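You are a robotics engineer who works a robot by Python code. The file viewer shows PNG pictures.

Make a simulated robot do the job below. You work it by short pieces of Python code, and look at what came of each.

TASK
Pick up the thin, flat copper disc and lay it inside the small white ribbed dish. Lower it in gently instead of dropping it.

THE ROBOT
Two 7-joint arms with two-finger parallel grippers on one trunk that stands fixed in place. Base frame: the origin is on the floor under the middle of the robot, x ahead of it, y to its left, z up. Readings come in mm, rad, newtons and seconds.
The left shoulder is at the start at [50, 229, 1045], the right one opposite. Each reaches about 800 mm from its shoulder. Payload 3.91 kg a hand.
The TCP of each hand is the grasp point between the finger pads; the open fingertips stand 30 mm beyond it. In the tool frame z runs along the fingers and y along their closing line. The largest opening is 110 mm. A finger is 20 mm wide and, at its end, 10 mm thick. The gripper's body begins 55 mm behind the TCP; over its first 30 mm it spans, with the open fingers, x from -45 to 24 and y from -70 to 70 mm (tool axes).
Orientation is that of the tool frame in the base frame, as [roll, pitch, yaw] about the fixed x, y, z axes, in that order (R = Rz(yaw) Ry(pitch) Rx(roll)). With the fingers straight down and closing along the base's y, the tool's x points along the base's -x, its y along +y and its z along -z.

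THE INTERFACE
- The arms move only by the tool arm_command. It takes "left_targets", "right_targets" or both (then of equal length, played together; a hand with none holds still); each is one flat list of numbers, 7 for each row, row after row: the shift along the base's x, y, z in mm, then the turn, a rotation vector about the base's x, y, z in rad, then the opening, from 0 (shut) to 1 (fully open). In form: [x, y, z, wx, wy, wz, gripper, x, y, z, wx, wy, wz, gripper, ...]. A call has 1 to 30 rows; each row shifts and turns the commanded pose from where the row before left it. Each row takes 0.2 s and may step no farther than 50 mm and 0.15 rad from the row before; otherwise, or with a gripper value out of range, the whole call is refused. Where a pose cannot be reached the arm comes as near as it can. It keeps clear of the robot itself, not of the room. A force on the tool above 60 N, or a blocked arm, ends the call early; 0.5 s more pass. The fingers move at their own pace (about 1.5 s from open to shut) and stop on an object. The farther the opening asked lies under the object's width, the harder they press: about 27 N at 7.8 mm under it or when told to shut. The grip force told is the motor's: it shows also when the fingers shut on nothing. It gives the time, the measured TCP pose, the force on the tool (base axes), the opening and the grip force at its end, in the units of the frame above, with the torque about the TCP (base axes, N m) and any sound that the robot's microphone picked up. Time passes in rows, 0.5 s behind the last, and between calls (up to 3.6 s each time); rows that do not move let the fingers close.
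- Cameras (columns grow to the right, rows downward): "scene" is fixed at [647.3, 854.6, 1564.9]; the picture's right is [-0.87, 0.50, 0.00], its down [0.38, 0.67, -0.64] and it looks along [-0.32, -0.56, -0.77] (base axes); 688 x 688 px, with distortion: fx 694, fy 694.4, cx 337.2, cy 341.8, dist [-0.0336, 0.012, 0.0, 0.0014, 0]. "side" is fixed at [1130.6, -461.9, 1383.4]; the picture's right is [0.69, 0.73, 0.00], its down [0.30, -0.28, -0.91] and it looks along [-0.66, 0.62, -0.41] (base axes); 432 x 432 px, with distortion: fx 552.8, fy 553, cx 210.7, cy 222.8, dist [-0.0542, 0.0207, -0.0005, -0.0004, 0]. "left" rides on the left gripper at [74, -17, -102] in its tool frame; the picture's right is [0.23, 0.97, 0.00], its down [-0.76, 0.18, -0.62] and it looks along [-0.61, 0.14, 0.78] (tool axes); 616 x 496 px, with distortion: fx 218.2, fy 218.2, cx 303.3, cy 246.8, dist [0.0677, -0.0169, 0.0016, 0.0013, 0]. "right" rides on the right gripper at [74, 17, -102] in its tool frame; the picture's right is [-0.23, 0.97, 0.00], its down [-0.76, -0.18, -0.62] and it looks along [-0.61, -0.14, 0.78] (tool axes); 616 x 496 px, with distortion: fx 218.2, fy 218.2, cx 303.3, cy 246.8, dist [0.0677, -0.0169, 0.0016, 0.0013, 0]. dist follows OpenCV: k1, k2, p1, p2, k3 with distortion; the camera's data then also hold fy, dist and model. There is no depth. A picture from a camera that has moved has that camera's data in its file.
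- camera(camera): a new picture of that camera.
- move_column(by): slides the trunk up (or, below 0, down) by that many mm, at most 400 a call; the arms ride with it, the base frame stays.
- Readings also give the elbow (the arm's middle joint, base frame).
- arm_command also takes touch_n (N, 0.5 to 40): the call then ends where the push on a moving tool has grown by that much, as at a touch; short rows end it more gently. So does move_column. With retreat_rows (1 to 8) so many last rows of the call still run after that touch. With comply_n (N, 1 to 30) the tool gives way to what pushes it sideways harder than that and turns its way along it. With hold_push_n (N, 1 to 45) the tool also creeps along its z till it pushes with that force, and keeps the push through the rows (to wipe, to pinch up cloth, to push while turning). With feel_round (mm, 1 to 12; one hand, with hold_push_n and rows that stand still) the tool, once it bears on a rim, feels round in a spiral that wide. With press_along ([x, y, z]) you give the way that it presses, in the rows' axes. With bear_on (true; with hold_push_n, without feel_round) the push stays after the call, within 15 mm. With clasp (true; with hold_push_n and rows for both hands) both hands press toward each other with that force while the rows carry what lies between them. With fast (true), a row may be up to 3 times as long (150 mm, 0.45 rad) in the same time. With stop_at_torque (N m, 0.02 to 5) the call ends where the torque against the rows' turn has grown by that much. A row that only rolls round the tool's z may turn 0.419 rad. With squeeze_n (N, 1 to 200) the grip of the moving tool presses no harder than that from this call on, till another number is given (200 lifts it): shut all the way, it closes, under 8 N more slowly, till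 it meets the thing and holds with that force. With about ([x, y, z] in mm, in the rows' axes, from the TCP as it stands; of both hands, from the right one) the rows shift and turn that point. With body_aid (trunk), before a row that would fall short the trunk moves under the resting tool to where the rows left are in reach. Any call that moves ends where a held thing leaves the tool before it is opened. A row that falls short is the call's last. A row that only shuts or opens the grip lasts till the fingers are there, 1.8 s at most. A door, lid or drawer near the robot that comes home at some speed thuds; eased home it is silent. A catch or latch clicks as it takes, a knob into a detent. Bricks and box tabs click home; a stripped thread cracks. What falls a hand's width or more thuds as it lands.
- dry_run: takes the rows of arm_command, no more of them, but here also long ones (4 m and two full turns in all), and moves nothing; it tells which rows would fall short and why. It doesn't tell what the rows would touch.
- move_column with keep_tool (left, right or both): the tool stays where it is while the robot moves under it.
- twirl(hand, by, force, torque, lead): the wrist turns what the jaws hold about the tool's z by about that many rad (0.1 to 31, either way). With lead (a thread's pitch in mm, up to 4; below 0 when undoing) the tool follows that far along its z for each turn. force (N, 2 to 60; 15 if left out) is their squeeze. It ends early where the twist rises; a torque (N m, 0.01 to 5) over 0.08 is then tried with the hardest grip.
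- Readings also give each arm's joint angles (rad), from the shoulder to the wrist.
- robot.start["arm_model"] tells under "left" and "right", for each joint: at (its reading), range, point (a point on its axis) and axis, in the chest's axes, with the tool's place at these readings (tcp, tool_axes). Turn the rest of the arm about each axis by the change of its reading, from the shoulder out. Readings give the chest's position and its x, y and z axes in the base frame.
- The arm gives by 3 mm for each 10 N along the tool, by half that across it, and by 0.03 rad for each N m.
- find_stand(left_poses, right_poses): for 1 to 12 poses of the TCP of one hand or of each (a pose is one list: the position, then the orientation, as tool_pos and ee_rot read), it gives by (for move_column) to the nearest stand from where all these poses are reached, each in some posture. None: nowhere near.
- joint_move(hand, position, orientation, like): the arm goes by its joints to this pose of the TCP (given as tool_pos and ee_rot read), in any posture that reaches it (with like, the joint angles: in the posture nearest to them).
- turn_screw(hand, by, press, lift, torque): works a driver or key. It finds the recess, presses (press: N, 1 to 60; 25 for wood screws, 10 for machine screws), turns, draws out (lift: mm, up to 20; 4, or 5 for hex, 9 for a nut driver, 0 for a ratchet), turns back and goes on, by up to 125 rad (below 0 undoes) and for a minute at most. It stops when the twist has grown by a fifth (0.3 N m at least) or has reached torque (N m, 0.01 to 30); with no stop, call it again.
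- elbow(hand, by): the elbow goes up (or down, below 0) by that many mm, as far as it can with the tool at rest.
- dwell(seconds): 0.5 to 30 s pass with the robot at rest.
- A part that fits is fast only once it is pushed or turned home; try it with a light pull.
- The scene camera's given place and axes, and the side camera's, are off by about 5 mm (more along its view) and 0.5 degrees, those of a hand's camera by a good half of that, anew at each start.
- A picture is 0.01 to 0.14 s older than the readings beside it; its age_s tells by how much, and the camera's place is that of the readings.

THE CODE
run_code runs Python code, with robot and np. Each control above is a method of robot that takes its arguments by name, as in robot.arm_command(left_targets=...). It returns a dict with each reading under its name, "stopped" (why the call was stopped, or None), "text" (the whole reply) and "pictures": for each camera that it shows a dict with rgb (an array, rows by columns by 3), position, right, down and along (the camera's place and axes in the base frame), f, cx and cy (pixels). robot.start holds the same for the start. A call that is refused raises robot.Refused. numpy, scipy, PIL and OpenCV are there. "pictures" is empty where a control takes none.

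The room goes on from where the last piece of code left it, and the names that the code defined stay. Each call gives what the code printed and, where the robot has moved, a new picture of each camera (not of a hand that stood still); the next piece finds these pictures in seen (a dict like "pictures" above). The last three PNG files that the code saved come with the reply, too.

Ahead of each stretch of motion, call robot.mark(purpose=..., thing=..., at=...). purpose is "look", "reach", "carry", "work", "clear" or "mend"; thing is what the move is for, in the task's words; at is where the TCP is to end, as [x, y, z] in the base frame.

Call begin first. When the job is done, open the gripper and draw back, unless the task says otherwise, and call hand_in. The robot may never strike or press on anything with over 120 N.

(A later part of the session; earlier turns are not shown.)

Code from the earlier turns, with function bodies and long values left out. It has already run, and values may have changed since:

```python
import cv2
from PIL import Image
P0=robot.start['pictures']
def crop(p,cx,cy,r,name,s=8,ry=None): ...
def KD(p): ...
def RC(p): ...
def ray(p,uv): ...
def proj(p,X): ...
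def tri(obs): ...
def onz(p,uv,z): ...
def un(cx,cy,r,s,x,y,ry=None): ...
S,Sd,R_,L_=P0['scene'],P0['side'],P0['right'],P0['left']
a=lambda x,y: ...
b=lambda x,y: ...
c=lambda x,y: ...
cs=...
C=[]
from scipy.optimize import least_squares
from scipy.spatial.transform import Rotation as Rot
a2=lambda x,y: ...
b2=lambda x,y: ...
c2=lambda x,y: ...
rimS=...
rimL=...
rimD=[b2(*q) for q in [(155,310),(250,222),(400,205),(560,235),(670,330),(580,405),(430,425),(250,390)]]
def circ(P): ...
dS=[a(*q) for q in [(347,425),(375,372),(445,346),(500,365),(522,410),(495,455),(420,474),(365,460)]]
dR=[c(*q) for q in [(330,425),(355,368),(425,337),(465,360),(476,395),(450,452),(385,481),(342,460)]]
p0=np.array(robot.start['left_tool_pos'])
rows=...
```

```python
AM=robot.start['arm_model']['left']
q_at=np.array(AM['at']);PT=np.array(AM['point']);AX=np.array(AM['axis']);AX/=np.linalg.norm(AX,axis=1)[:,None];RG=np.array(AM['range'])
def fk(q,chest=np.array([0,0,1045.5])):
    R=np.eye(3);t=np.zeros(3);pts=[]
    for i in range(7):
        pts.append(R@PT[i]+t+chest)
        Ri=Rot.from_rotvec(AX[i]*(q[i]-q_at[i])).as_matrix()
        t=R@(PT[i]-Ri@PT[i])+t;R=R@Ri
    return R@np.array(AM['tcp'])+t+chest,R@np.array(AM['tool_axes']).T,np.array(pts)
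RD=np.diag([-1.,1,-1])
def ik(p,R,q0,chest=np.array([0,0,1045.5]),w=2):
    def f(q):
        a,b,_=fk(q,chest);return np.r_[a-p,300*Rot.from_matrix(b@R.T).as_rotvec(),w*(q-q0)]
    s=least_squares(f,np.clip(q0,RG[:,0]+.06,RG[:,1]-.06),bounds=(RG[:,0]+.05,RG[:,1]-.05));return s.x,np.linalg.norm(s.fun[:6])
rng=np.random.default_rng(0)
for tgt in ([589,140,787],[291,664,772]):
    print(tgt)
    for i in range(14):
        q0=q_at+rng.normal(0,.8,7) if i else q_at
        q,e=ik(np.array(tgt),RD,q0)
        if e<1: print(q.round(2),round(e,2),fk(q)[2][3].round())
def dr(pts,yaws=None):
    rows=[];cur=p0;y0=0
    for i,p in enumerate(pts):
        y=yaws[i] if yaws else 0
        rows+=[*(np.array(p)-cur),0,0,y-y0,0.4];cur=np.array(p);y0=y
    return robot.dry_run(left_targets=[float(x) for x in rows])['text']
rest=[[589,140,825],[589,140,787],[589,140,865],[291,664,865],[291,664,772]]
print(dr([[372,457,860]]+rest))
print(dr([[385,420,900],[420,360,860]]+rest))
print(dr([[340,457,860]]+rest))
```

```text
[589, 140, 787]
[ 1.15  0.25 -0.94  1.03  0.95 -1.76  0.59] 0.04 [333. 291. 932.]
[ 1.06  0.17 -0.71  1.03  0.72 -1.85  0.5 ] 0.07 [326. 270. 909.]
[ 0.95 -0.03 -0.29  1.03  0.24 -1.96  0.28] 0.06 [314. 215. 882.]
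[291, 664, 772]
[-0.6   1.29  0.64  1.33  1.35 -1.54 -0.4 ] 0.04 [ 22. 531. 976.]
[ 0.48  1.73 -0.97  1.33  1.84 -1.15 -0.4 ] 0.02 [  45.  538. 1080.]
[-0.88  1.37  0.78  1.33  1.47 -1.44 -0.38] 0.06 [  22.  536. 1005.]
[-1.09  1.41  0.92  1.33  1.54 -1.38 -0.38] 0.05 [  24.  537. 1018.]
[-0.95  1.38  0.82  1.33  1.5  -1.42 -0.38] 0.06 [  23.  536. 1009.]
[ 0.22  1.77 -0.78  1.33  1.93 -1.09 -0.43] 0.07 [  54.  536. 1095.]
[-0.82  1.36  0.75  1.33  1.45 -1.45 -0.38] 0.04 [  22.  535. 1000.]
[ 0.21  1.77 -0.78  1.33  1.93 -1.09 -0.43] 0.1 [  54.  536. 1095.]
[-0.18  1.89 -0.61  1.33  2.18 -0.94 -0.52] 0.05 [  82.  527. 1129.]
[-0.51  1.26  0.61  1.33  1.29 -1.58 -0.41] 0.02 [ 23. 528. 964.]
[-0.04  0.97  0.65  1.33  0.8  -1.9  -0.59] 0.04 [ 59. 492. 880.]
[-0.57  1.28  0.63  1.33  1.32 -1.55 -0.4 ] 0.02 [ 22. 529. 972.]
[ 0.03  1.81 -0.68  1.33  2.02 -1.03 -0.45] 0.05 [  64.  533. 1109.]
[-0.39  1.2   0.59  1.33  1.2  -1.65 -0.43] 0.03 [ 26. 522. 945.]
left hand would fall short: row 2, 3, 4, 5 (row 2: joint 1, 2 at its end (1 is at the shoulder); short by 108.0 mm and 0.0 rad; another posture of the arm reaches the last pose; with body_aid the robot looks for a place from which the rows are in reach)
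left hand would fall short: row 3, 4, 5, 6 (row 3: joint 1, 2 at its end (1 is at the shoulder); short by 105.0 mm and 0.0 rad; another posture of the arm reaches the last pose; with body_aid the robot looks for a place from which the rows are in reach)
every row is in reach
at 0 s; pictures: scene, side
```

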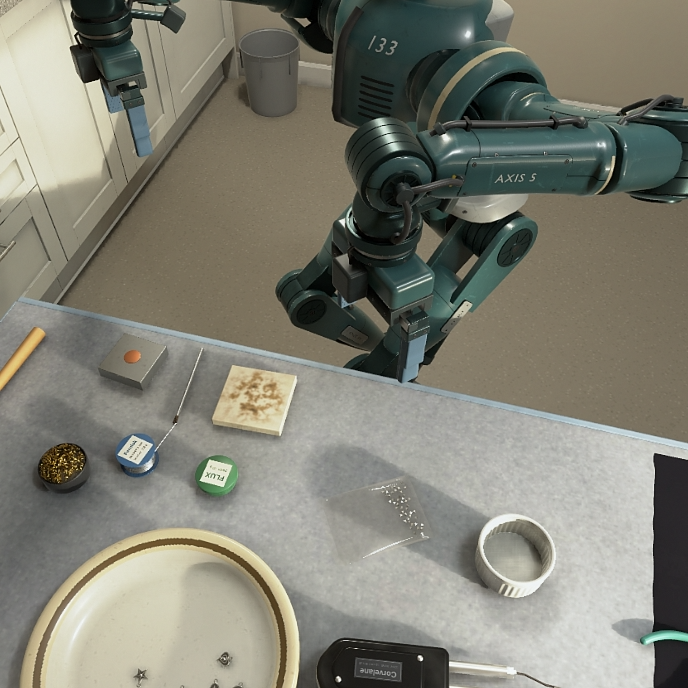

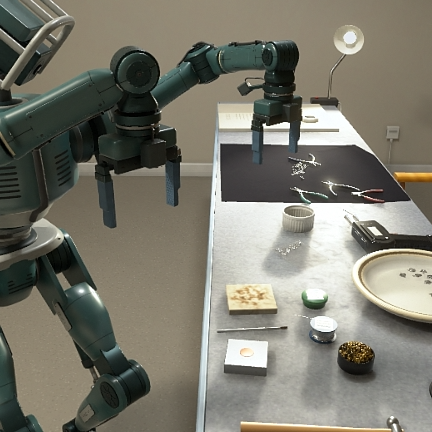

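```python
np.set_printoptions(suppress=True,linewidth=160)
for q0 in ([1.15,.25,-.94,1.03,.95,-1.76,.59],[1.4,.35,-1.4,1.03,1.4,-1.6,.65],[1.7,.35,-1.9,1.03,1.9,-1.4,.65]):
    q,e=ik(np.array([589,140,835]),RD,np.array(q0));print(q.round(3),e)
    for s in np.linspace(0,1,11):
        a_,b_,pts=fk(q_at+(q-q_at)*s)
        print(round(s,1),a_.round(),Rot.from_matrix(b_@RD.T).as_rotvec().round(2),'elbow',pts[3].round())
for via in ([[350,440,900]],[[350,400,880]],[[360,380,880]],[[372,340,890]],[[372,300,900]],[[390,300,880]],[[400,260,880]]):
    print(via,dr(via+rest)[:90])
```

```text
[ 1.221  0.255 -0.916  1.059  0.979 -1.851  0.604] 0.001911943720994189
0.0 [ 373.  457. 1033.] [ 0. -0.  0.] elbow [  82.  511. 1172.]
0.1 [ 368.  502. 1001.] [-0.08 -0.04  0.16] elbow [  67.  530. 1122.]
0.2 [370. 526. 955.] [-0.17 -0.04  0.28] elbow [  66.  538. 1069.]
0.3 [381. 529. 903.] [-0.25 -0.02  0.36] elbow [  79.  537. 1018.]
0.4 [404. 510. 853.] [-0.31  0.02  0.4 ] elbow [105. 526. 972.]
0.5 [436. 471. 813.] [-0.35  0.07  0.39] elbow [141. 505. 936.]
0.6 [472. 416. 786.] [-0.36  0.11  0.35] elbow [184. 475. 912.]
0.7 [509. 351. 775.] [-0.32  0.13  0.28] elbow [230. 438. 902.]
0.8 [543. 281. 781.] [-0.25  0.13  0.19] elbow [274. 394. 907.]
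0.9 [570. 209. 802.] [-0.14  0.09  0.09] elbow [312. 344. 924.]
1.0 [589. 140. 835.] [-0. -0. -0.] elbow [340. 292. 953.]
[ 1.442  0.349 -1.39   1.059  1.399 -1.629  0.694] 0.0018204672152527161
0.0 [ 373.  457. 1033.] [ 0. -0.  0.] elbow [  82.  511. 1172.]
0.1 [367. 497. 996.] [-0.12 -0.03  0.17] elbow [  65.  529. 1124.]
0.2 [370. 515. 947.] [-0.24 -0.02  0.3 ] elbow [  64.  538. 1074.]
0.3 [384. 510. 894.] [-0.34  0.01  0.38] elbow [  79.  538. 1025.]
0.4 [409. 482. 846.] [-0.42  0.06  0.41] elbow [107. 528. 984.]
0.5 [442. 435. 809.] [-0.46  0.11  0.39] elbow [146. 510. 953.]
0.6 [477. 376. 787.] [-0.46  0.16  0.34] elbow [191. 483. 936.]
0.7 [511. 312. 780.] [-0.41  0.18  0.26] elbow [239. 449. 934.]
0.8 [541. 248. 786.] [-0.31  0.16  0.17] elbow [283. 409. 948.]
0.9 [566. 190. 805.] [-0.17  0.11  0.08] elbow [320. 364. 974.]
1.0 [589. 140. 835.] [-0.  0. -0.] elbow [ 346.  317. 1011.]
[ 1.71   0.327 -1.928  1.059  1.844 -1.368  0.681] 0.002408931813562839
0.0 [ 373.  457. 1033.] [ 0. -0.  0.] elbow [  82.  511. 1172.]
0.1 [366. 492. 989.] [-0.17 -0.02  0.18] elbow [  64.  529. 1123.]
0.2 [371. 501. 934.] [-0.33 -0.01  0.31] elbow [  64.  538. 1071.]
0.3 [390. 481. 878.] [-0.47  0.04  0.37] elbow [  82.  537. 1023.]
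0.4 [419. 438. 831.] [-0.58  0.1   0.39] elbow [115. 526. 984.]
0.5 [452. 378. 799.] [-0.62  0.16  0.35] elbow [160. 506. 959.]
0.6 [483. 311. 782.] [-0.61  0.22  0.28] elbow [210. 478. 952.]
0.7 [510. 247. 778.] [-0.53  0.24  0.2 ] elbow [259. 443. 963.]
0.8 [533. 194. 785.] [-0.39  0.22  0.12] elbow [302. 403. 990.]
0.9 [559. 158. 802.] [-0.21  0.14  0.05] elbow [ 332.  358. 1031.]
1.0 [589. 140. 835.] [-0.  0. -0.] elbow [ 348.  311. 1080.]
[[350, 440, 900]] left hand would fall short: row 2, 3, 4, 5 (row 2: joint 1, 2 at its end (1 is at the shou
[[350, 400, 880]] left hand would fall short: row 2, 3, 4, 5 (row 2: joint 1, 2 at its end (1 is at the shou
[[360, 380, 880]] left hand would fall short: row 2, 3, 4, 5 (row 2: joint 1, 2 at its end (1 is at the shou
[[372, 340, 890]] left hand would fall short: row 2, 3, 4, 5 (row 2: joint 1, 2 at its end (1 is at the shou
[[372, 300, 900]] left hand would fall short: row 2, 3, 4, 5 (row 2: joint 1, 2 at its end (1 is at the shou
[[390, 300, 880]] left hand would fall short: row 2, 3, 4, 5 (row 2: joint 1, 2 at its end (1 is at the shou
[[400, 260, 880]] left hand would fall short: row 2, 3, 4, 5 (row 2: joint 1, 2 at its end (1 is at the shou
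at 0 s; pictures: scene, side
```

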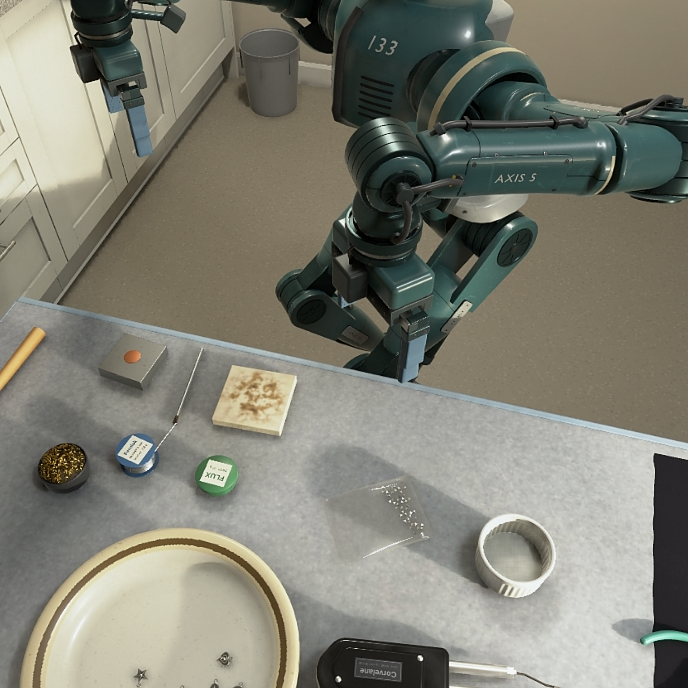

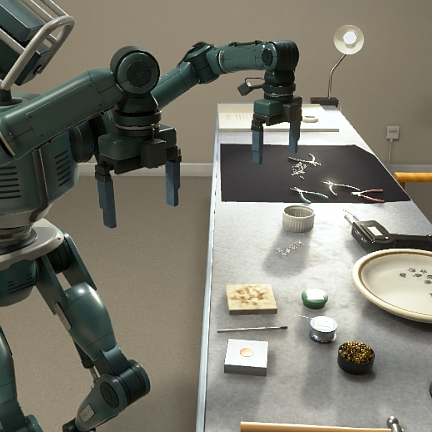

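```python
for tgt in ([565,178,905],[555,195,915]):
    q,e=ik(np.array(tgt),RD,np.array([1.4,.45,-1.3,1.15,1.3,-1.72,.65]));print(q.round(3),e)
    for s in np.linspace(0,1,11):
        a_,b_,pts=fk(q_at+(q-q_at)*s)
        tips=[a_+b_@np.array([0,y,30]) for y in(-65,65)]
        print(round(s,1),a_.round(),Rot.from_matrix(b_@RD.T).as_rotvec().round(2),'elbow',pts[3].round(),'wrist',pts[5].round(),'tip z',round(min(t[2] for t in tips)))
```

```text
[ 1.474  0.481 -1.231  1.239  1.389 -1.819  0.721] 0.004337062726257712
0.0 [ 373.  457. 1033.] [ 0. -0.  0.] elbow [  82.  511. 1172.] wrist [ 373.  457. 1223.] tip z 1003
0.1 [ 364.  493. 1004.] [-0.1  -0.02  0.15] elbow [  65.  528. 1129.] wrist [ 358.  511. 1193.] tip z 968
0.2 [364. 510. 965.] [-0.2  -0.02  0.27] elbow [  62.  537. 1083.] wrist [ 355.  546. 1151.] tip z 923
0.3 [375. 506. 923.] [-0.29  0.    0.33] elbow [  74.  539. 1038.] wrist [ 366.  560. 1105.] tip z 876
0.4 [397. 484. 886.] [-0.36  0.04  0.35] elbow [ 99. 532. 999.] wrist [ 392.  552. 1063.] tip z 835
0.5 [427. 446. 857.] [-0.41  0.08  0.34] elbow [135. 518. 970.] wrist [ 429.  522. 1032.] tip z 806
0.6 [461. 397. 842.] [-0.41  0.12  0.29] elbow [178. 497. 954.] wrist [ 471.  474. 1016.] tip z 791
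0.7 [494. 341. 841.] [-0.37  0.14  0.22] elbow [223. 469. 952.] wrist [ 511.  411. 1017.] tip z 791
0.8 [523. 283. 852.] [-0.28  0.13  0.14] elbow [267. 436. 964.] wrist [ 543.  337. 1033.] tip z 806
0.9 [547. 228. 874.] [-0.16  0.08  0.06] elbow [305. 398. 989.] wrist [ 561.  258. 1061.] tip z 835
1.0 [565. 178. 905.] [ 0.  0. -0.] elbow [ 333.  356. 1025.] wrist [ 565.  178. 1095.] tip z 875
[ 1.48   0.54  -1.218  1.302  1.41  -1.843  0.725] 0.006557080494216327
0.0 [ 373.  457. 1033.] [ 0. -0.  0.] elbow [  82.  511. 1172.] wrist [ 373.  457. 1223.] tip z 1003
0.1 [ 363.  491. 1006.] [-0.09 -0.02  0.15] elbow [  65.  527. 1131.] wrist [ 358.  508. 1195.] tip z 970
0.2 [362. 507. 969.] [-0.19 -0.02  0.25] elbow [  61.  537. 1086.] wrist [ 354.  542. 1156.] tip z 928
0.3 [372. 504. 930.] [-0.28  0.    0.32] elbow [  72.  539. 1043.] wrist [ 364.  555. 1113.] tip z 884
0.4 [392. 484. 895.] [-0.35  0.04  0.34] elbow [  96.  534. 1006.] wrist [ 388.  548. 1073.] tip z 845
0.5 [421. 449. 868.] [-0.39  0.08  0.32] elbow [130. 521. 977.] wrist [ 423.  521. 1044.] tip z 817
0.6 [453. 403. 854.] [-0.39  0.11  0.28] elbow [171. 502. 961.] wrist [ 463.  476. 1029.] tip z 803
0.7 [485. 350. 853.] [-0.35  0.12  0.21] elbow [215. 477. 958.] wrist [ 501.  417. 1030.] tip z 804
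0.8 [513. 296. 864.] [-0.27  0.12  0.14] elbow [258. 447. 969.] wrist [ 531.  348. 1046.] tip z 819
0.9 [537. 243. 885.] [-0.15  0.08  0.06] elbow [296. 411. 993.] wrist [ 550.  272. 1073.] tip z 846
1.0 [555. 195. 915.] [ 0.  0. -0.] elbow [ 325.  372. 1027.] wrist [ 555.  195. 1105.] tip z 885
at 0 s; pictures: none, as the robot has not moved
```

```python
for tgt in ([540,220,915],[520,250,915],[510,265,915],[520,250,905]):
    q,e=ik(np.array(tgt),RD,np.array([1.3,.65,-1.1,1.4,1.35,-1.75,.65]))
    tr=[fk(q_at+(q-q_at)*s) for s in np.linspace(0,1,21)]
    print(tgt,q.round(3),round(e,2),'min z',round(min(t[0][2] for t in tr)),'tip',round(min((t[0]+t[1]@np.array([0,y,30]))[2] for t in tr for y in(-65,65))),'elbow',tr[-1][2][3].round())
```

```text
[540, 220, 915] [ 1.407  0.611 -1.111  1.393  1.364 -1.902  0.716] 0.0 min z 861 tip 813 elbow [ 312.  392. 1011.]
[520, 250, 915] [ 1.38   0.721 -1.088  1.497  1.392 -1.911  0.711] 0.0 min z 872 tip 826 elbow [ 292.  420. 1008.]
[510, 265, 915] [ 1.366  0.775 -1.076  1.543  1.406 -1.913  0.703] 0.01 min z 877 tip 832 elbow [ 281.  433. 1007.]
[520, 250, 905] [ 1.361  0.725 -1.093  1.503  1.383 -1.892  0.71 ] 0.0 min z 866 tip 821 elbow [ 290.  421. 1004.]
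at 0 s; pictures: none, as the robot has not moved
```

```python
def Rm(r): return Rot.from_euler('xyz',r['left_ee_rot']).as_matrix()
def show(r): print({k:r[k] for k in r if k.startswith('left') or k in('stopped','time_s','chest position')})
def mj(n):
    s=np.linspace(0,1,n+1);return s*s*(3-2*s)
def bez(P,n):
    from math import comb
    P=np.array(P,float);m=len(P)-1;t=np.linspace(0,1,400)
    C=sum(comb(m,i)*((1-t)**(m-i)*t**i)[:,None]*P[i] for i in range(m+1))
    L=np.r_[0,np.cumsum(np.linalg.norm(np.diff(C,axis=0),axis=1))]
    return np.c_[[np.interp(mj(n)*L[-1],L,C[:,k]) for k in range(3)]].T
def rows_of(pts,g,w=(0,0,0)):
    d=np.diff(pts,axis=0);n=len(d);g=np.broadcast_to(g,n);ds=np.diff(mj(n))
    return [float(x) for i in range(n) for x in (*d[i],*(np.array(w)*ds[i]),g[i])]
q,e=ik(np.array([520,250,905]),RD,np.array([1.5,.75,-1.3,1.5,1.55,-1.72,.7]));print(q.round(2),e)
pre=np.array([589,140,815.])
robot.mark(purpose='reach',thing='copper disc',at=pre.tolist())
r=robot.joint_move(hand='left',position=[520,250,905],orientation=[np.pi,0,np.pi],like=[float(x) for x in q]);print(r['text'])
pic_mid=r
cur=np.array(r['left_tool_pos'])
rows=rows_of(bez([cur,[580,154,860],pre],8),0.38)
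d=robot.dry_run(left_targets=rows+[0,0,-30,0,0,0,.38]);print(d['text'])
if r['stopped'] is None and 'every row is in reach' in d['text']:
    r=robot.arm_command(left_targets=rows);print(r['text'])
```

```text
[ 1.51  0.77 -1.33  1.5   1.52 -1.77  0.73] 0.000976117488015909
time_s: 3.5
left_tool_pos: [519.5, 251.6, 904.6]
left_ee_rot: [-3.141, -0.005, -3.139]
left_ft_force: [-0.2, 0.8, 0.0]
left_torque: [-0.02, -0.02, 0.03]
left_gripper_width: 110.1
left_finger_force: 0.1
left_joint angles: [1.499, 0.763, -1.306, 1.499, 1.506, -1.784, 0.723]
left_elbow: [287.4, 426.8, 1034.9]
right_tool_pos: [484.4, 4.1, 1066.2]
right_ee_rot: [3.141, -0.003, -3.14]
right_ft_force: [0.1, 0.2, 0.0]
right_torque: [0.02, -0.01, 0.04]
right_gripper_width: 110.2
right_finger_force: 0.1
right_joint angles: [1.843, 0.079, -1.258, 1.129, -1.454, 1.983, -2.023]
right_elbow: [348.0, -230.9, 1133.7]
trunk travel left (down, up): [-265.0, 238.0]
chest position: [0.2, -0.4, 1045.9]
chest axes: [[1.0, 0.0, 0.0], [0.0, 1.0, 0.0], [0.0, 0.0, 1.0]]
every row is in reach
time_s: 5.5
left_tool_pos: [589.5, 138.5, 816.2]
left_ee_rot: [3.138, 0.002, -3.139]
left_ft_force: [-0.2, -0.6, 0.0]
left_torque: [0.01, 0.0, -0.02]
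left_gripper_width: 41.6
left_finger_force: 0.0
left_joint angles: [1.414, 0.342, -1.407, 1.051, 1.384, -1.593, 0.696]
left_elbow: [344.0, 314.7, 1002.4]
right_tool_pos: [484.3, 4.0, 1066.3]
right_ee_rot: [3.141, -0.003, -3.14]
right_ft_force: [-0.2, -0.7, -0.7]
right_torque: [0.01, 0.0, 0.0]
right_gripper_width: 110.2
right_finger_force: 0.1
right_joint angles: [1.843, 0.079, -1.258, 1.129, -1.454, 1.983, -2.023]
right_elbow: [348.0, -230.9, 1133.7]
left joints allow a turn about the tool's z of: [3.665, -2.269]
trunk travel left (down, up): [-265.0, 238.0]
chest position: [0.2, -0.5, 1045.9]
chest axes: [[1.0, 0.0, 0.0001], [0.0, 1.0, 0.0001], [-0.0001, -0.0001, 1.0]]
at 6 s; pictures: scene, left, side
```

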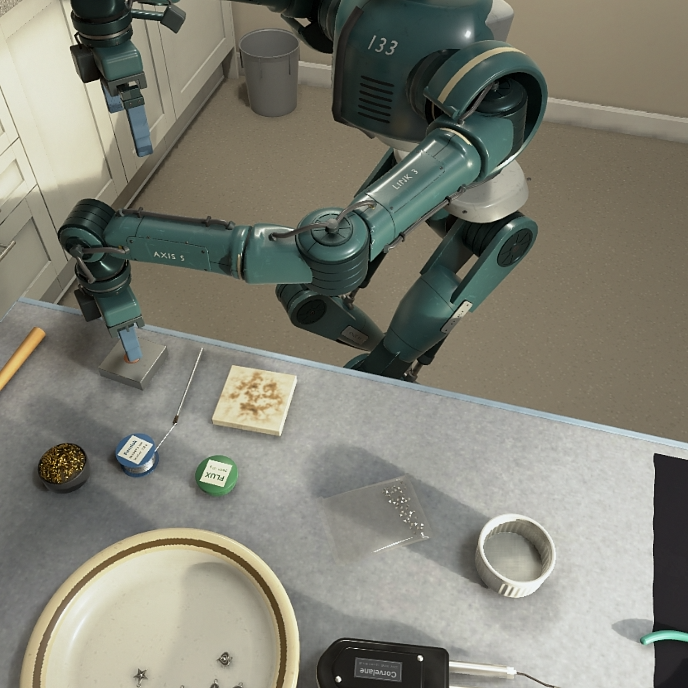

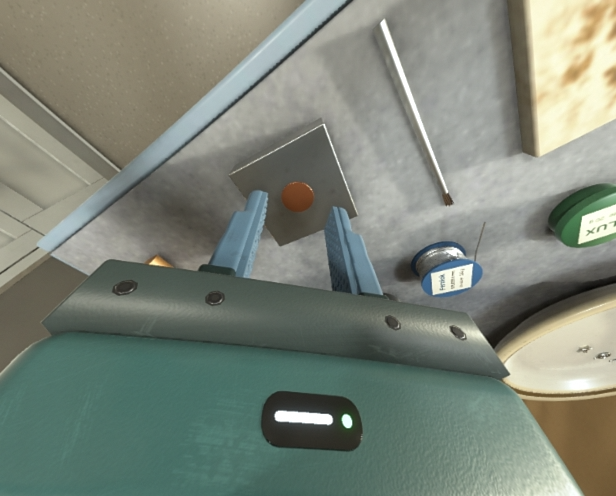

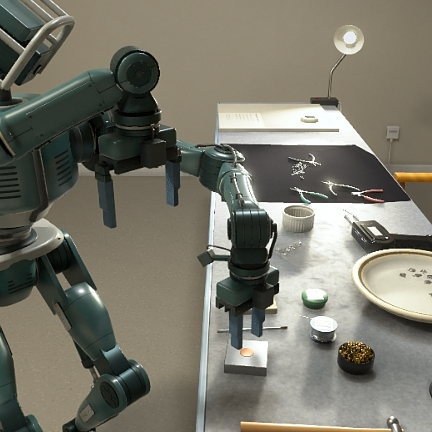

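```python
r1=r;L1=seen['left'];Sd1=seen['side'];S1=seen['scene']
from PIL import ImageDraw
def tips(r):
    w=r['left_gripper_width']/2;R=Rm(r);p=np.array(r['left_tool_pos'])
    return np.array([p+R@np.array([x,y,30]) for y in(-w,w) for x in(10,-10)])
def over(p,cx,cy,rr,s,X,name):
    im=crop(p,cx,cy,rr,name,s);d=ImageDraw.Draw(im)
    for u,v in proj(p,X):
        x=(u+.5-(cx-rr))*s;y=(v+.5-(cy-rr))*s;d.ellipse((x-3,y-3,x+3,y+3),outline='red')
    im.save(name)
over(L1,295,190,75,7,tips(r),'a.png')
over(Sd1,247,345,35,14,tips(r),'b.png')
over(S1,134,355,40,12,tips(r),'c.png')
def discfit(p,cx,cy,rr=25):
    im=p['rgb'][cy-rr:cy+rr,cx-rr:cx+rr].astype(np.float32);im=cv2.resize(im,None,fx=8,fy=8,interpolation=cv2.INTER_CUBIC)
    m=im[...,0]-im[...,1];th=(np.percentile(m,95)+np.percentile(m,40))/2
    cs,_=cv2.findContours((m>th).astype(np.uint8),cv2.RETR_EXTERNAL,cv2.CHAIN_APPROX_NONE);c_=max(cs,key=cv2.contourArea)[::12,0]
    return (c_+.5)/8-.5+[cx-rr,cy-rr]
dc=discfit(L1,298,196)
for z in(755,757,759,761):print(z,circ([onz(L1,u,z) for u in dc]))
print(tri([(L1,dc.mean(0)),(L_,(109.6,211.7))]),tri([(L1,dc.mean(0)),(R_,c(403,409))]))
```

```text
755 (array([591.3, 134.1]), np.float64(12.9), np.float64(0.11))
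757 (array([590.4, 133.9]), np.float64(12.8), np.float64(0.11))
759 (array([589.4, 133.8]), np.float64(12.6), np.float64(0.11))
761 (array([588.5, 133.6]), np.float64(12.4), np.float64(0.1))
(array([589.5, 133.9, 759.5]), [np.float64(1.0), np.float64(1.0)]) (array([573.4, 131. , 790.3]), [np.float64(0.4), np.float64(0.4)])
at 6 s; pictures: a.png, b.png, c.png
```

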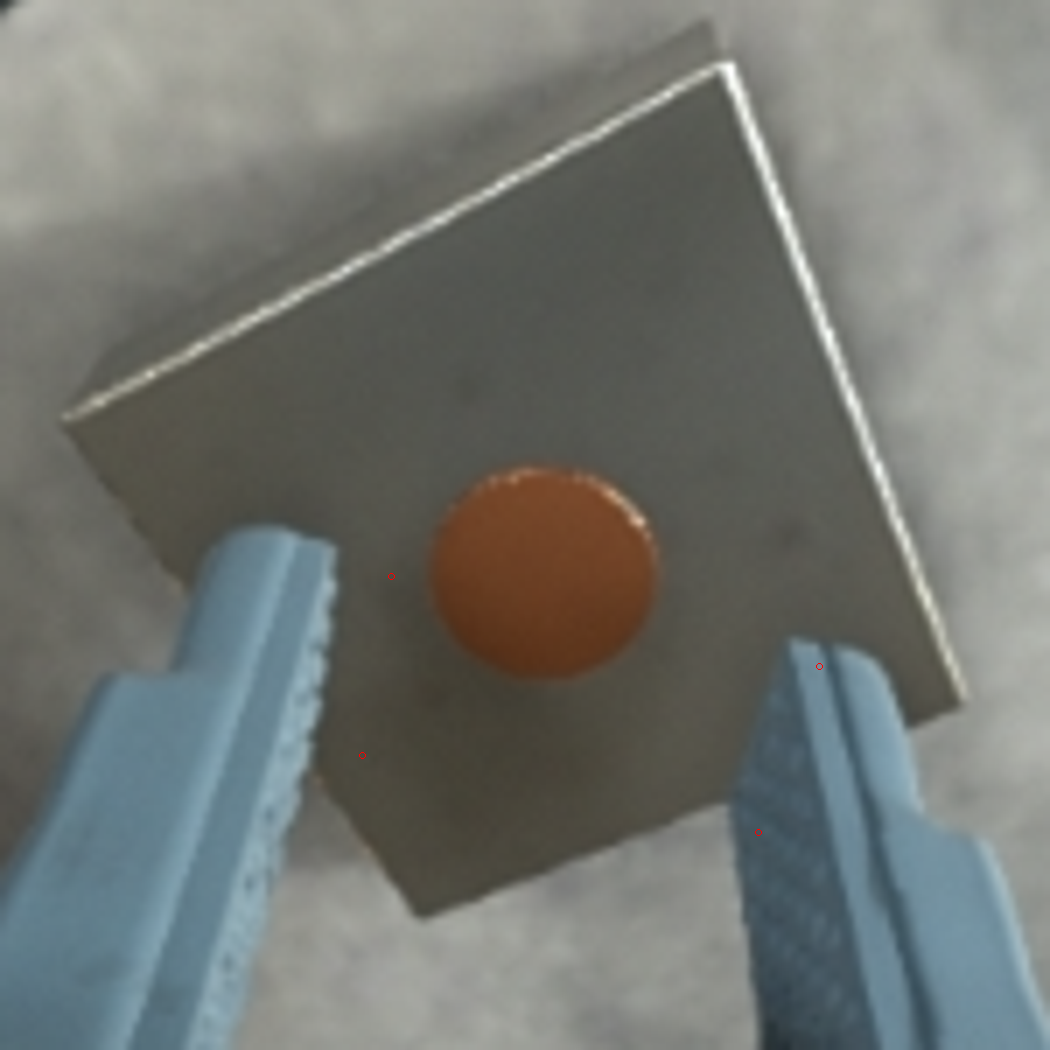

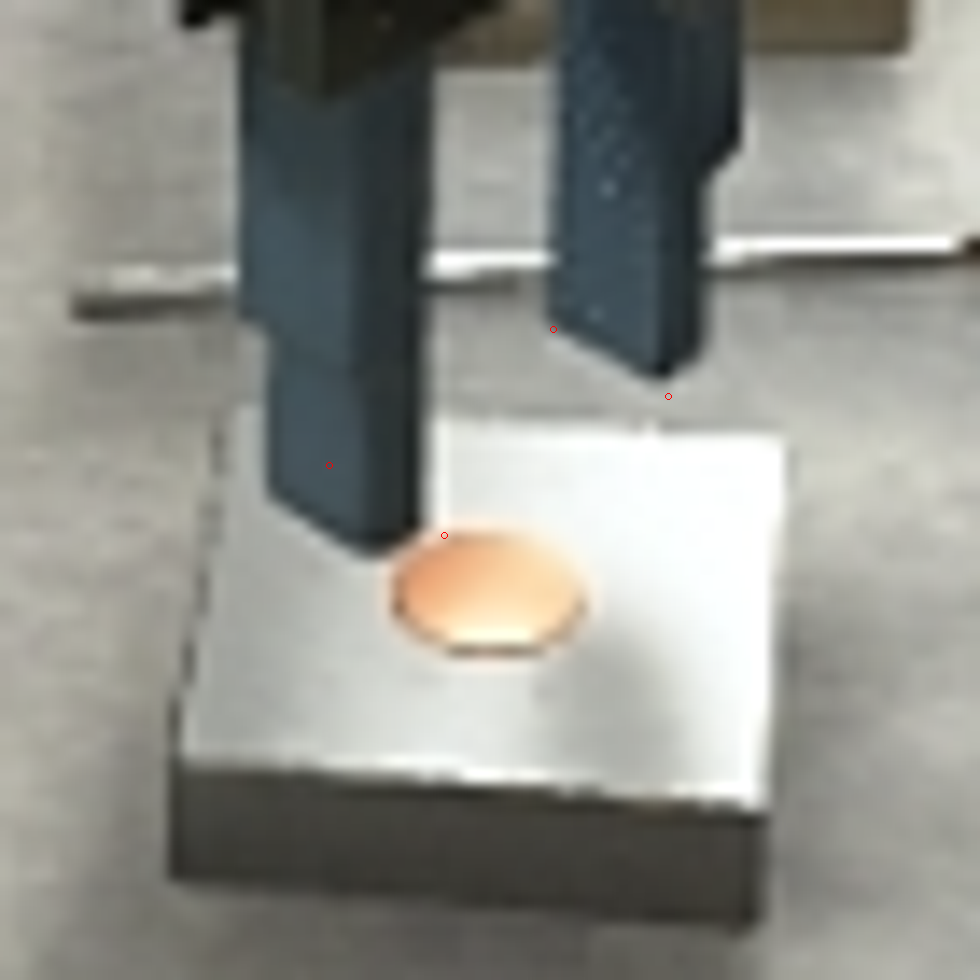

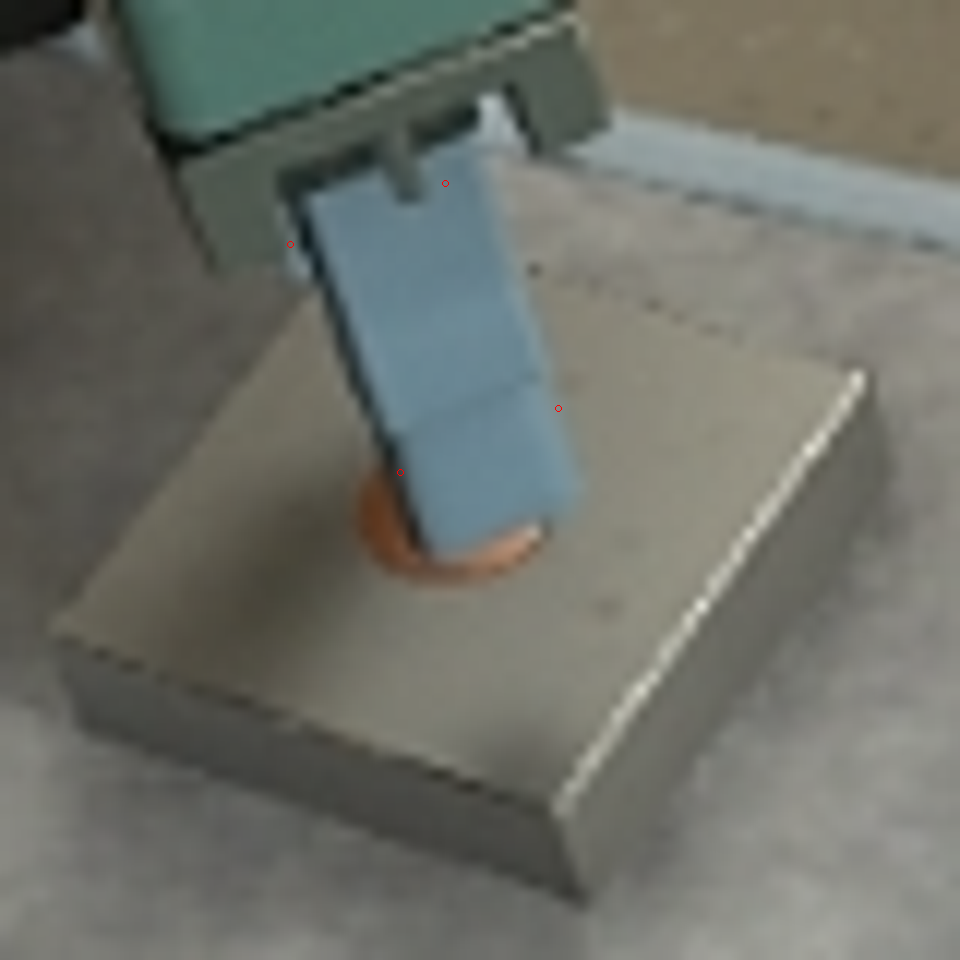

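```python
e1=lambda x,y:un(295,190,75,7,x,y); e2=lambda x,y:un(247,345,35,14,x,y); e3=lambda x,y:un(134,355,40,12,x,y)
f1=lambda x,y:un(190,205,45,10,x,y); f2=lambda x,y:un(395,245,45,10,x,y); f3=lambda x,y:un(140,195,50,10,x,y)
def adj(p,d):
    M=RC(p);M2=Rot.from_rotvec(d[3:]).as_matrix()@M
    o=dict(p);o['position']=np.array(p['position'])+M.T@d[:3];o['right'],o['down'],o['along']=M2;return o
r0=robot.start
def tp(r,h,x,sy,out,ex,z=30):
    R=Rot.from_euler('xyz',r[h+'_ee_rot']).as_matrix()
    return np.array(r[h+'_tool_pos'])+R@np.array([x,sy*(r[h+'_gripper_width']/2+ex+out),z])
cams=['left','right','scene','side']
fobs=[('left',L1,r1,'left',10,-1,0,e1(337,543)),('left',L1,r1,'left',10,1,0,e1(791,636)),('left',L1,r1,'left',-10,1,0,e1(729,805)),
('left',L_,r0,'left',10,-1,0,f1(667,207)),('left',L_,r0,'left',-10,-1,0,f1(678,490)),('left',L_,r0,'left',10,1,0,f2(307,155)),('left',L_,r0,'left',-10,1,0,f2(188,390)),
('side',Sd1,r1,'left',10,1,0,e2(548,318)),('side',Sd1,r1,'left',-10,1,0,e2(663,384)),('side',Sd1,r1,'left',-10,-1,0,e2(425,530)),
('side',Sd,r0,'right',-10,1,0,f3(843,620)),('side',Sd,r0,'right',10,1,0,f3(766,590)),('side',Sd,r0,'right',-10,-1,0,f3(266,820))]
pobs={'c0':[('scene',S,a(358,180)),('side',Sd,b(150,518)),('right',R_,c(112,448)),('left',L1,e1(63,418)),('left',L_,(77.3,203.3))],
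'c1':[('scene',S,a(770,312)),('side',Sd,b(197,215)),('right',R_,c(443,103)),('left',L1,e1(729,63)),('left',L_,(106.8,186.3))],
'c2':[('scene',S,a(515,677)),('side',Sd,b(673,243)),('right',R_,c(700,373)),('left',L1,e1(968,704))],
'c3':[('scene',S,a(90,532)),('side',Sd,b(660,560)),('right',R_,c(370,668)),('left',L1,e1(420,921))],
'disc':[('scene',S,a(435,413)),('side',Sd,b(418,373)),('right',R_,c(403,409)),('left',L1,e1(545,576)),('left',L_,(109.6,211.7))],
'b0':[('scene',S,(296.7,375.3)),('side',Sd,(225.8,283.8)),('left',L_,(185.3,113))],
'b1':[('scene',S,(281.2,429.5)),('side',Sd,(271.2,283.8)),('left',L_,(236,166.5))],
'b2':[('scene',S,(232.3,365)),('side',Sd,(228.8,309.7)),('left',L_,(146,154.5))]}
names=list(pobs);X0=np.array([tri([(p,u) for _,p,u in pobs[n]])[0] for n in names])
def unpack(x): return dict(zip(cams,x[:24].reshape(4,6))),x[24],x[25:29],x[29:].reshape(-1,3)
def res(x):
    D,ex,rim,X=unpack(x);o=[]
    for k in cams:
        s=.55 if k in('left','right') else 1;o+=list(D[k]/(s*np.array([4,4,7,.007,.007,.007])))
    o.append(ex/3)
    for k,p,r,h,xx,sy,out,uv in fobs:o+=list((proj(adj(p,D[k]),tp(r,h,xx,sy,out,ex))[0]-uv)/.5)
    for i,n in enumerate(names):
        for k,p,uv in pobs[n]:o+=list((proj(adj(p,D[k]),X[i])[0]-uv)/(.8 if n[0]=='b' else .4))
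    for k,p,U,sg in(('scene',S,rimS,1),('left',L_,rimL,1),('side',Sd,rimD,3)):
        pa=adj(p,D[k]);o+=[(np.linalg.norm(onz(pa,u,rim[2])[:2]-rim[:2])-rim[3])/sg for u in U]
    return np.array(o)
sol=least_squares(res,np.r_[np.zeros(25),291,664,783,45,X0.ravel()],x_scale='jac')
D,ex,rim,X=unpack(sol.x)
print({k:v.round(4) for k,v in D.items()},ex,rim.round(1));print(dict(zip(names,X.round(1))));print(np.abs(sol.fun).max(),sol.fun.std())
print(circ([onz(adj(L1,D['left']),u,X[4][2]) for u in dc]))
```

```text
{'left': array([ 4.2813,  0.8384,  0.7973,  0.0026,  0.0052, -0.0056]), 'right': array([-1.115 ,  1.9514,  0.1115,  0.0026,  0.0017, -0.0006]), 'scene': array([ 0.6728, -2.5195, -1.5436, -0.0032, -0.0007,  0.0015]), 'side': array([-1.4709,  0.4916,  3.462 ,  0.0012, -0.0033, -0.005 ])} 0.617723971288124 [292.3 665.5 783.5  45. ]
{'c0': array([584.1,  85.4, 758.7]), 'c1': array([537.8, 143.9, 758.1]), 'c2': array([595.1, 189.8, 759.4]), 'c3': array([641.9, 132. , 758.9]), 'disc': array([589.2, 137.5, 760.6]), 'b0': array([389.5, 287.2, 753.1]), 'b1': array([452.4, 360.3, 751.4]), 'b2': array([464.4, 220.2, 752.3])}
5.123814564781014 1.1303927658758586
(array([589.4, 137.5]), np.float64(12.5), np.float64(0.11))
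at 6 s; pictures: none, as the robot has not moved
```

```python
robot.mark(purpose='reach',thing='copper disc',at=[589.3,137.5,789])
g=36/110
rows=[]
for dz in (4,5,5,4,3,1.5): rows+=[-0.03,-1/6,-dz,0,0,0,g]
for i in range(16): rows+=[0,0,-0.6,0,0,0,g]
r=robot.arm_command(left_targets=rows,touch_n=2);print(r['text'][:420]);show(r)
L2=r['pictures'].get('left') or robot.camera(camera='left')['pictures']['left']
over(adj(L2,D['left']),295,205,65,8,tips(r),'a.png')
Sd2=robot.camera(camera='side')['pictures']['side']
crop(Sd2,247,350,30,'b.png',14)
```

```text
time_s: 9.0
left_tool_pos: [588.7, 136.7, 790.6]
left_ee_rot: [3.14, 0.002, -3.141]
left_ft_force: [0.2, 0.5, 0.2]
left_torque: [-0.02, 0.02, 0.02]
left_gripper_width: 35.3
left_finger_force: 0.1
left_joint angles: [1.372, 0.33, -1.412, 1.028, 1.36, -1.552, 0.686]
left_elbow: [342.0, 311.8, 989.2]
right_tool_pos: [484.3, 4.1, 1066.2]
right_ee_rot: [3.141, -0.003, -3.14]
right_ft_force: [0.2, 0.1, 0.1]
right_torque: [
{'stopped': "stopped in row 15 (left hand): the force on the tool changed by as much as was asked; the commanded pose now lies on the row's line, as far along as the tool got", 'time_s': 9.0, 'left_tool_pos': [588.7, 136.7, 790.6], 'left_ee_rot': [3.14, 0.002, -3.141], 'left_ft_force': [0.2, 0.5, 0.2], 'left_torque': [-0.02, 0.02, 0.02], 'left_gripper_width': 35.3, 'left_finger_force': 0.1, 'left_joint angles': [1.372, 0.33, -1.412, 1.028, 1.36, -1.552, 0.686], 'left_elbow': [342.0, 311.8, 989.2], "left joints allow a turn about the tool's z of": [3.665, -2.269], 'chest position': [0.1, -0.4, 1045.9]}
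at 9 s; pictures: scene, left, side, a.png, b.png
```

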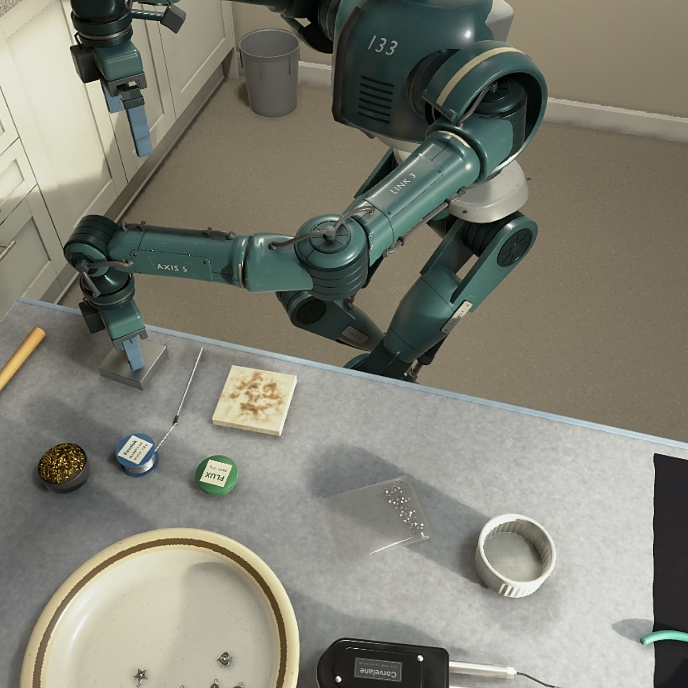

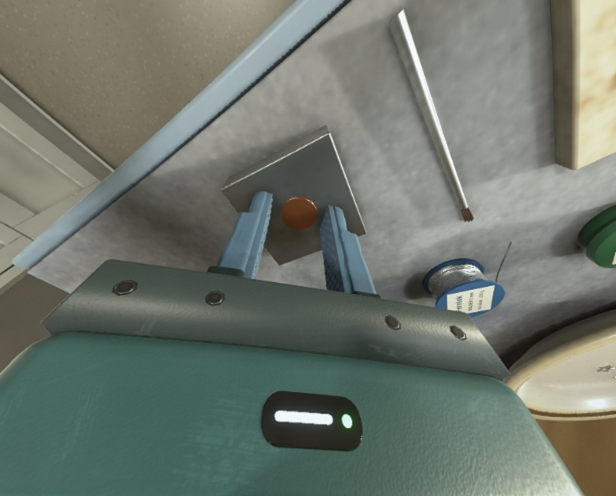

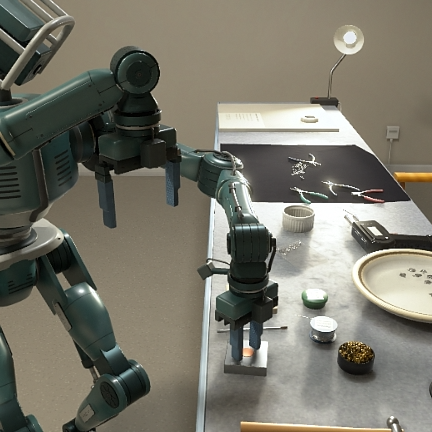

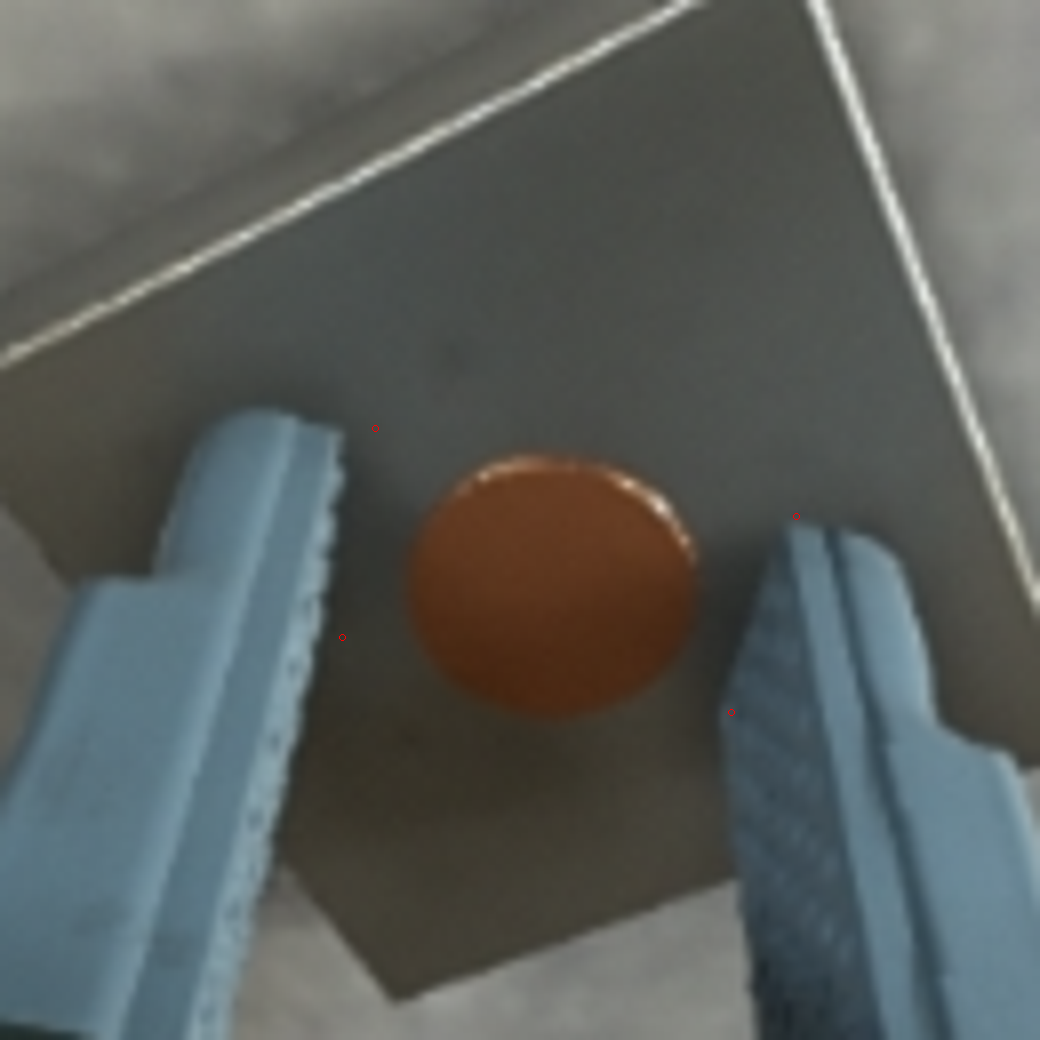

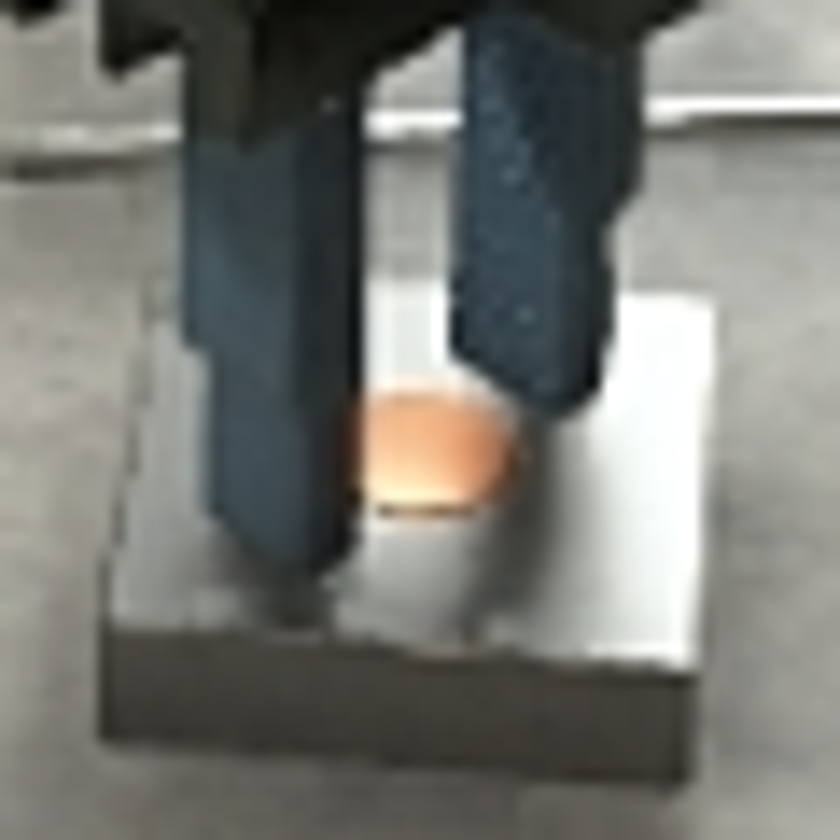

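```python
r2=r
robot.mark(purpose='reach',thing='copper disc',at=[589,137,790])
rows=[0,0,0,0,0,0,g]*2+[0,0,0,0,0,0,0.0]*3
r=robot.arm_command(left_targets=rows,hold_push_n=2,squeeze_n=10);show(r);print([l for l in r['text'].split('\n') if not l.startswith(('left_','right_','chest'))])
L3=robot.camera(camera='left')['pictures']['left']
over(adj(L3,D['left']),295,205,65,8,tips(r),'a.png')
```

```text
{'stopped': None, 'time_s': 11.3, 'left_tool_pos': [589.0, 137.0, 790.5], 'left_ee_rot': [3.141, 0.002, -3.141], 'left_ft_force': [-0.1, 0.1, 2.0], 'left_mean force': [-0.16, 0.05, 2.17], 'left_torque': [0.01, 0.03, -0.01], 'left_gripper_width': 24.0, 'left_finger_force': 8.1, 'left_joint angles': [1.372, 0.33, -1.41, 1.026, 1.36, -1.552, 0.682], 'left_elbow': [344.9, 314.0, 986.2], "left joints allow a turn about the tool's z of": [3.665, -2.269], 'chest position': [-0.0, -0.4, 1045.9]}
['time_s: 11.3', "left joints allow a turn about the tool's z of: [3.665, -2.269]", 'trunk travel left (down, up): [-266.0, 237.0]']
at 11 s; pictures: scene, left, side, a.png
```

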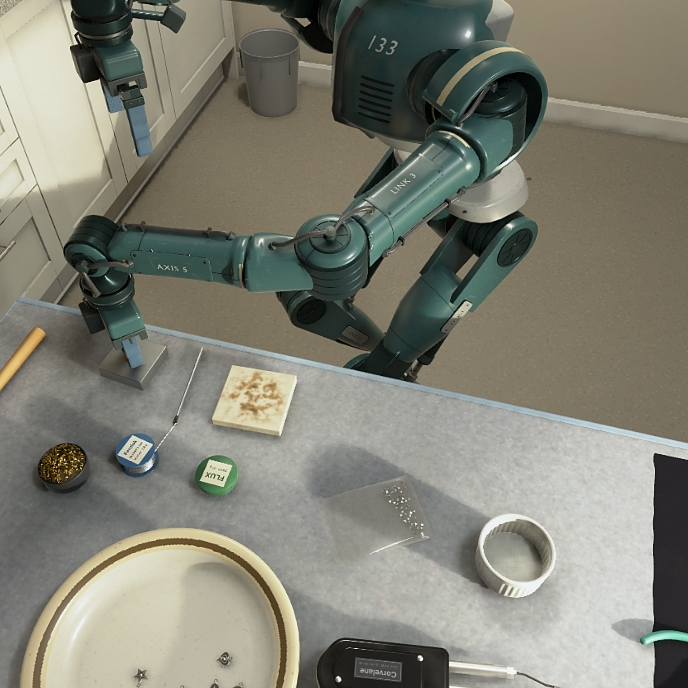

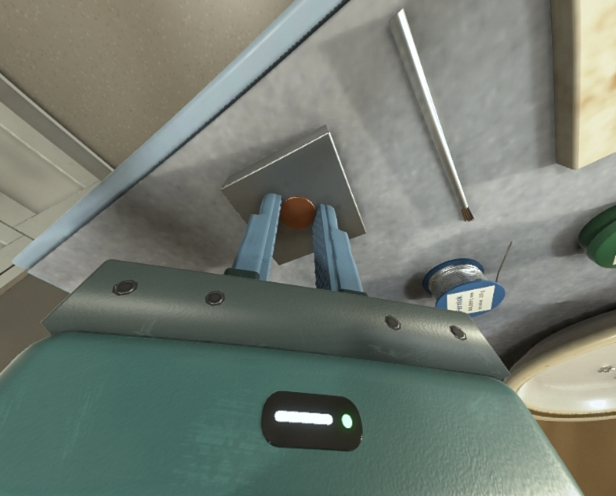

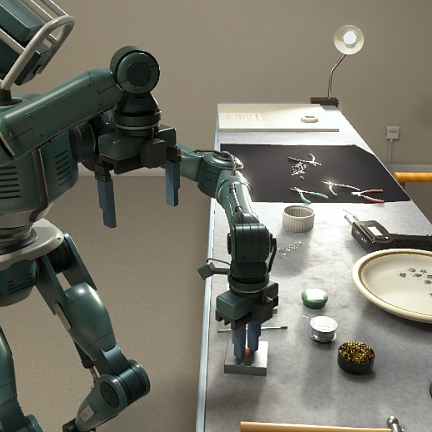

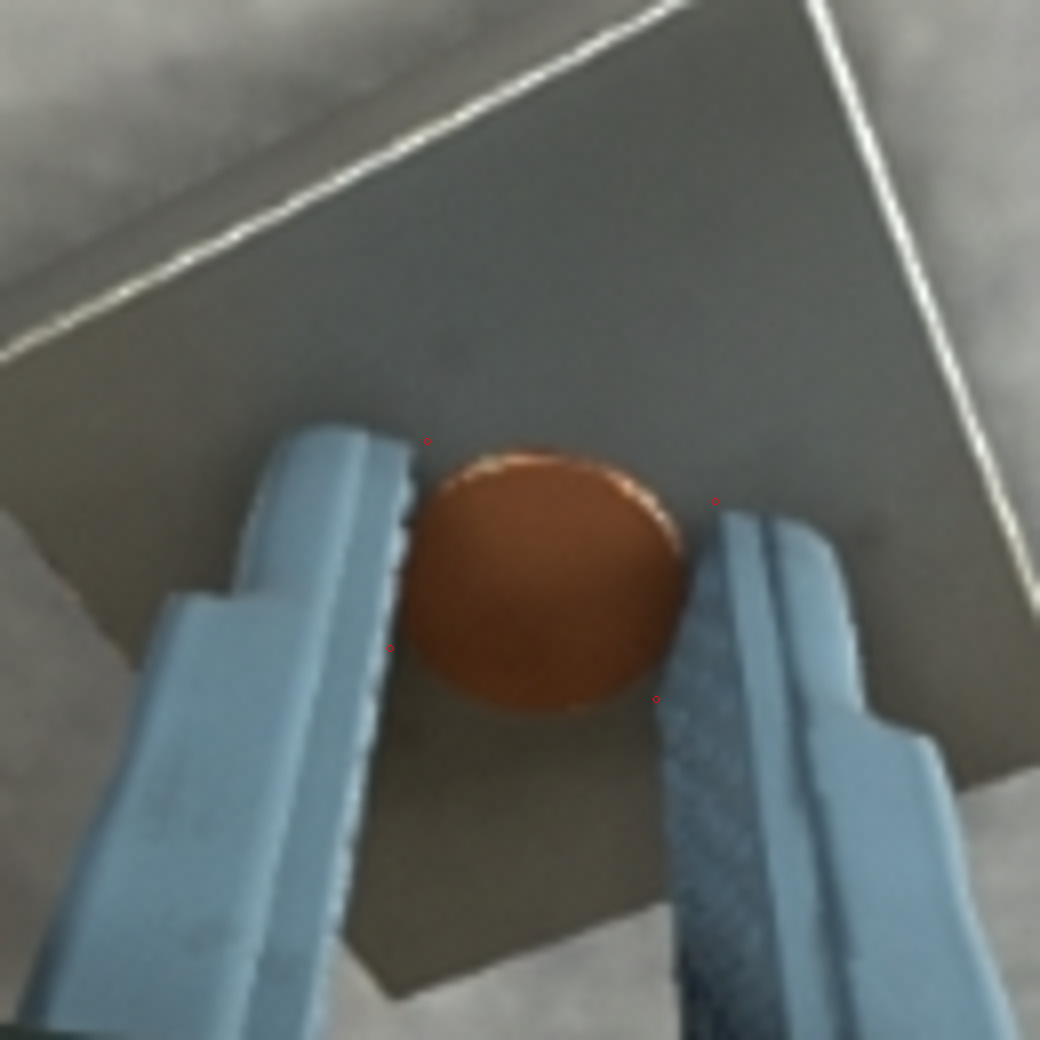

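```python
r3=r
robot.mark(purpose='carry',thing='copper disc',at=[589,137,815])
cur=np.array([589,137,790.])
r=robot.arm_command(left_targets=rows_of(bez([cur,cur+[0,0,25]],5),0.0));show(r)
L4=robot.camera(camera='left')['pictures']['left']
over(adj(L4,D['left']),295,205,65,8,tips(r),'a.png')
crop(robot.camera(camera='side')['pictures']['side'],247,345,30,'b.png',14)
cur=np.array(r['left_tool_pos'])
path=bez([cur,cur+[-5,10,40],[420,420,850],[292.3,665.5,836]],20)
print(path.round())
rows=rows_of(path,0.0)
print(robot.dry_run(left_targets=rows+[0,0,-65,0,0,0,0, 0,0,140,0,0,0,.3])['text'])
```

```text
{'stopped': None, 'time_s': 12.9, 'left_tool_pos': [589.1, 137.6, 813.8], 'left_ee_rot': [3.141, 0.0, -3.139], 'left_ft_force': [0.5, 0.5, -0.9], 'left_torque': [0.02, 0.02, -0.01], 'left_gripper_width': 23.9, 'left_finger_force': 7.3, 'left_joint angles': [1.405, 0.335, -1.391, 1.04, 1.374, -1.599, 0.689], 'left_elbow': [348.7, 313.8, 1000.2], "left joints allow a turn about the tool's z of": [3.665, -2.269], 'chest position': [0.2, -0.4, 1045.9]}
[[589. 138. 814.]
 [588. 139. 818.]
 [583. 149. 825.]
 [573. 165. 831.]
 [560. 187. 836.]
 [544. 215. 839.]
 [526. 246. 842.]
 [505. 281. 844.]
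 [484. 318. 845.]
 [462. 357. 846.]
 [439. 397. 846.]
 [416. 437. 845.]
 [395. 476. 844.]
 [374. 514. 843.]
 [354. 549. 842.]
 [337. 581. 840.]
 [322. 609. 839.]
 [310. 633. 838.]
 [300. 650. 837.]
 [294. 662. 836.]
 [292. 666. 836.]]
every row is in reach
at 13 s; pictures: scene, left, side, a.png, b.png
```

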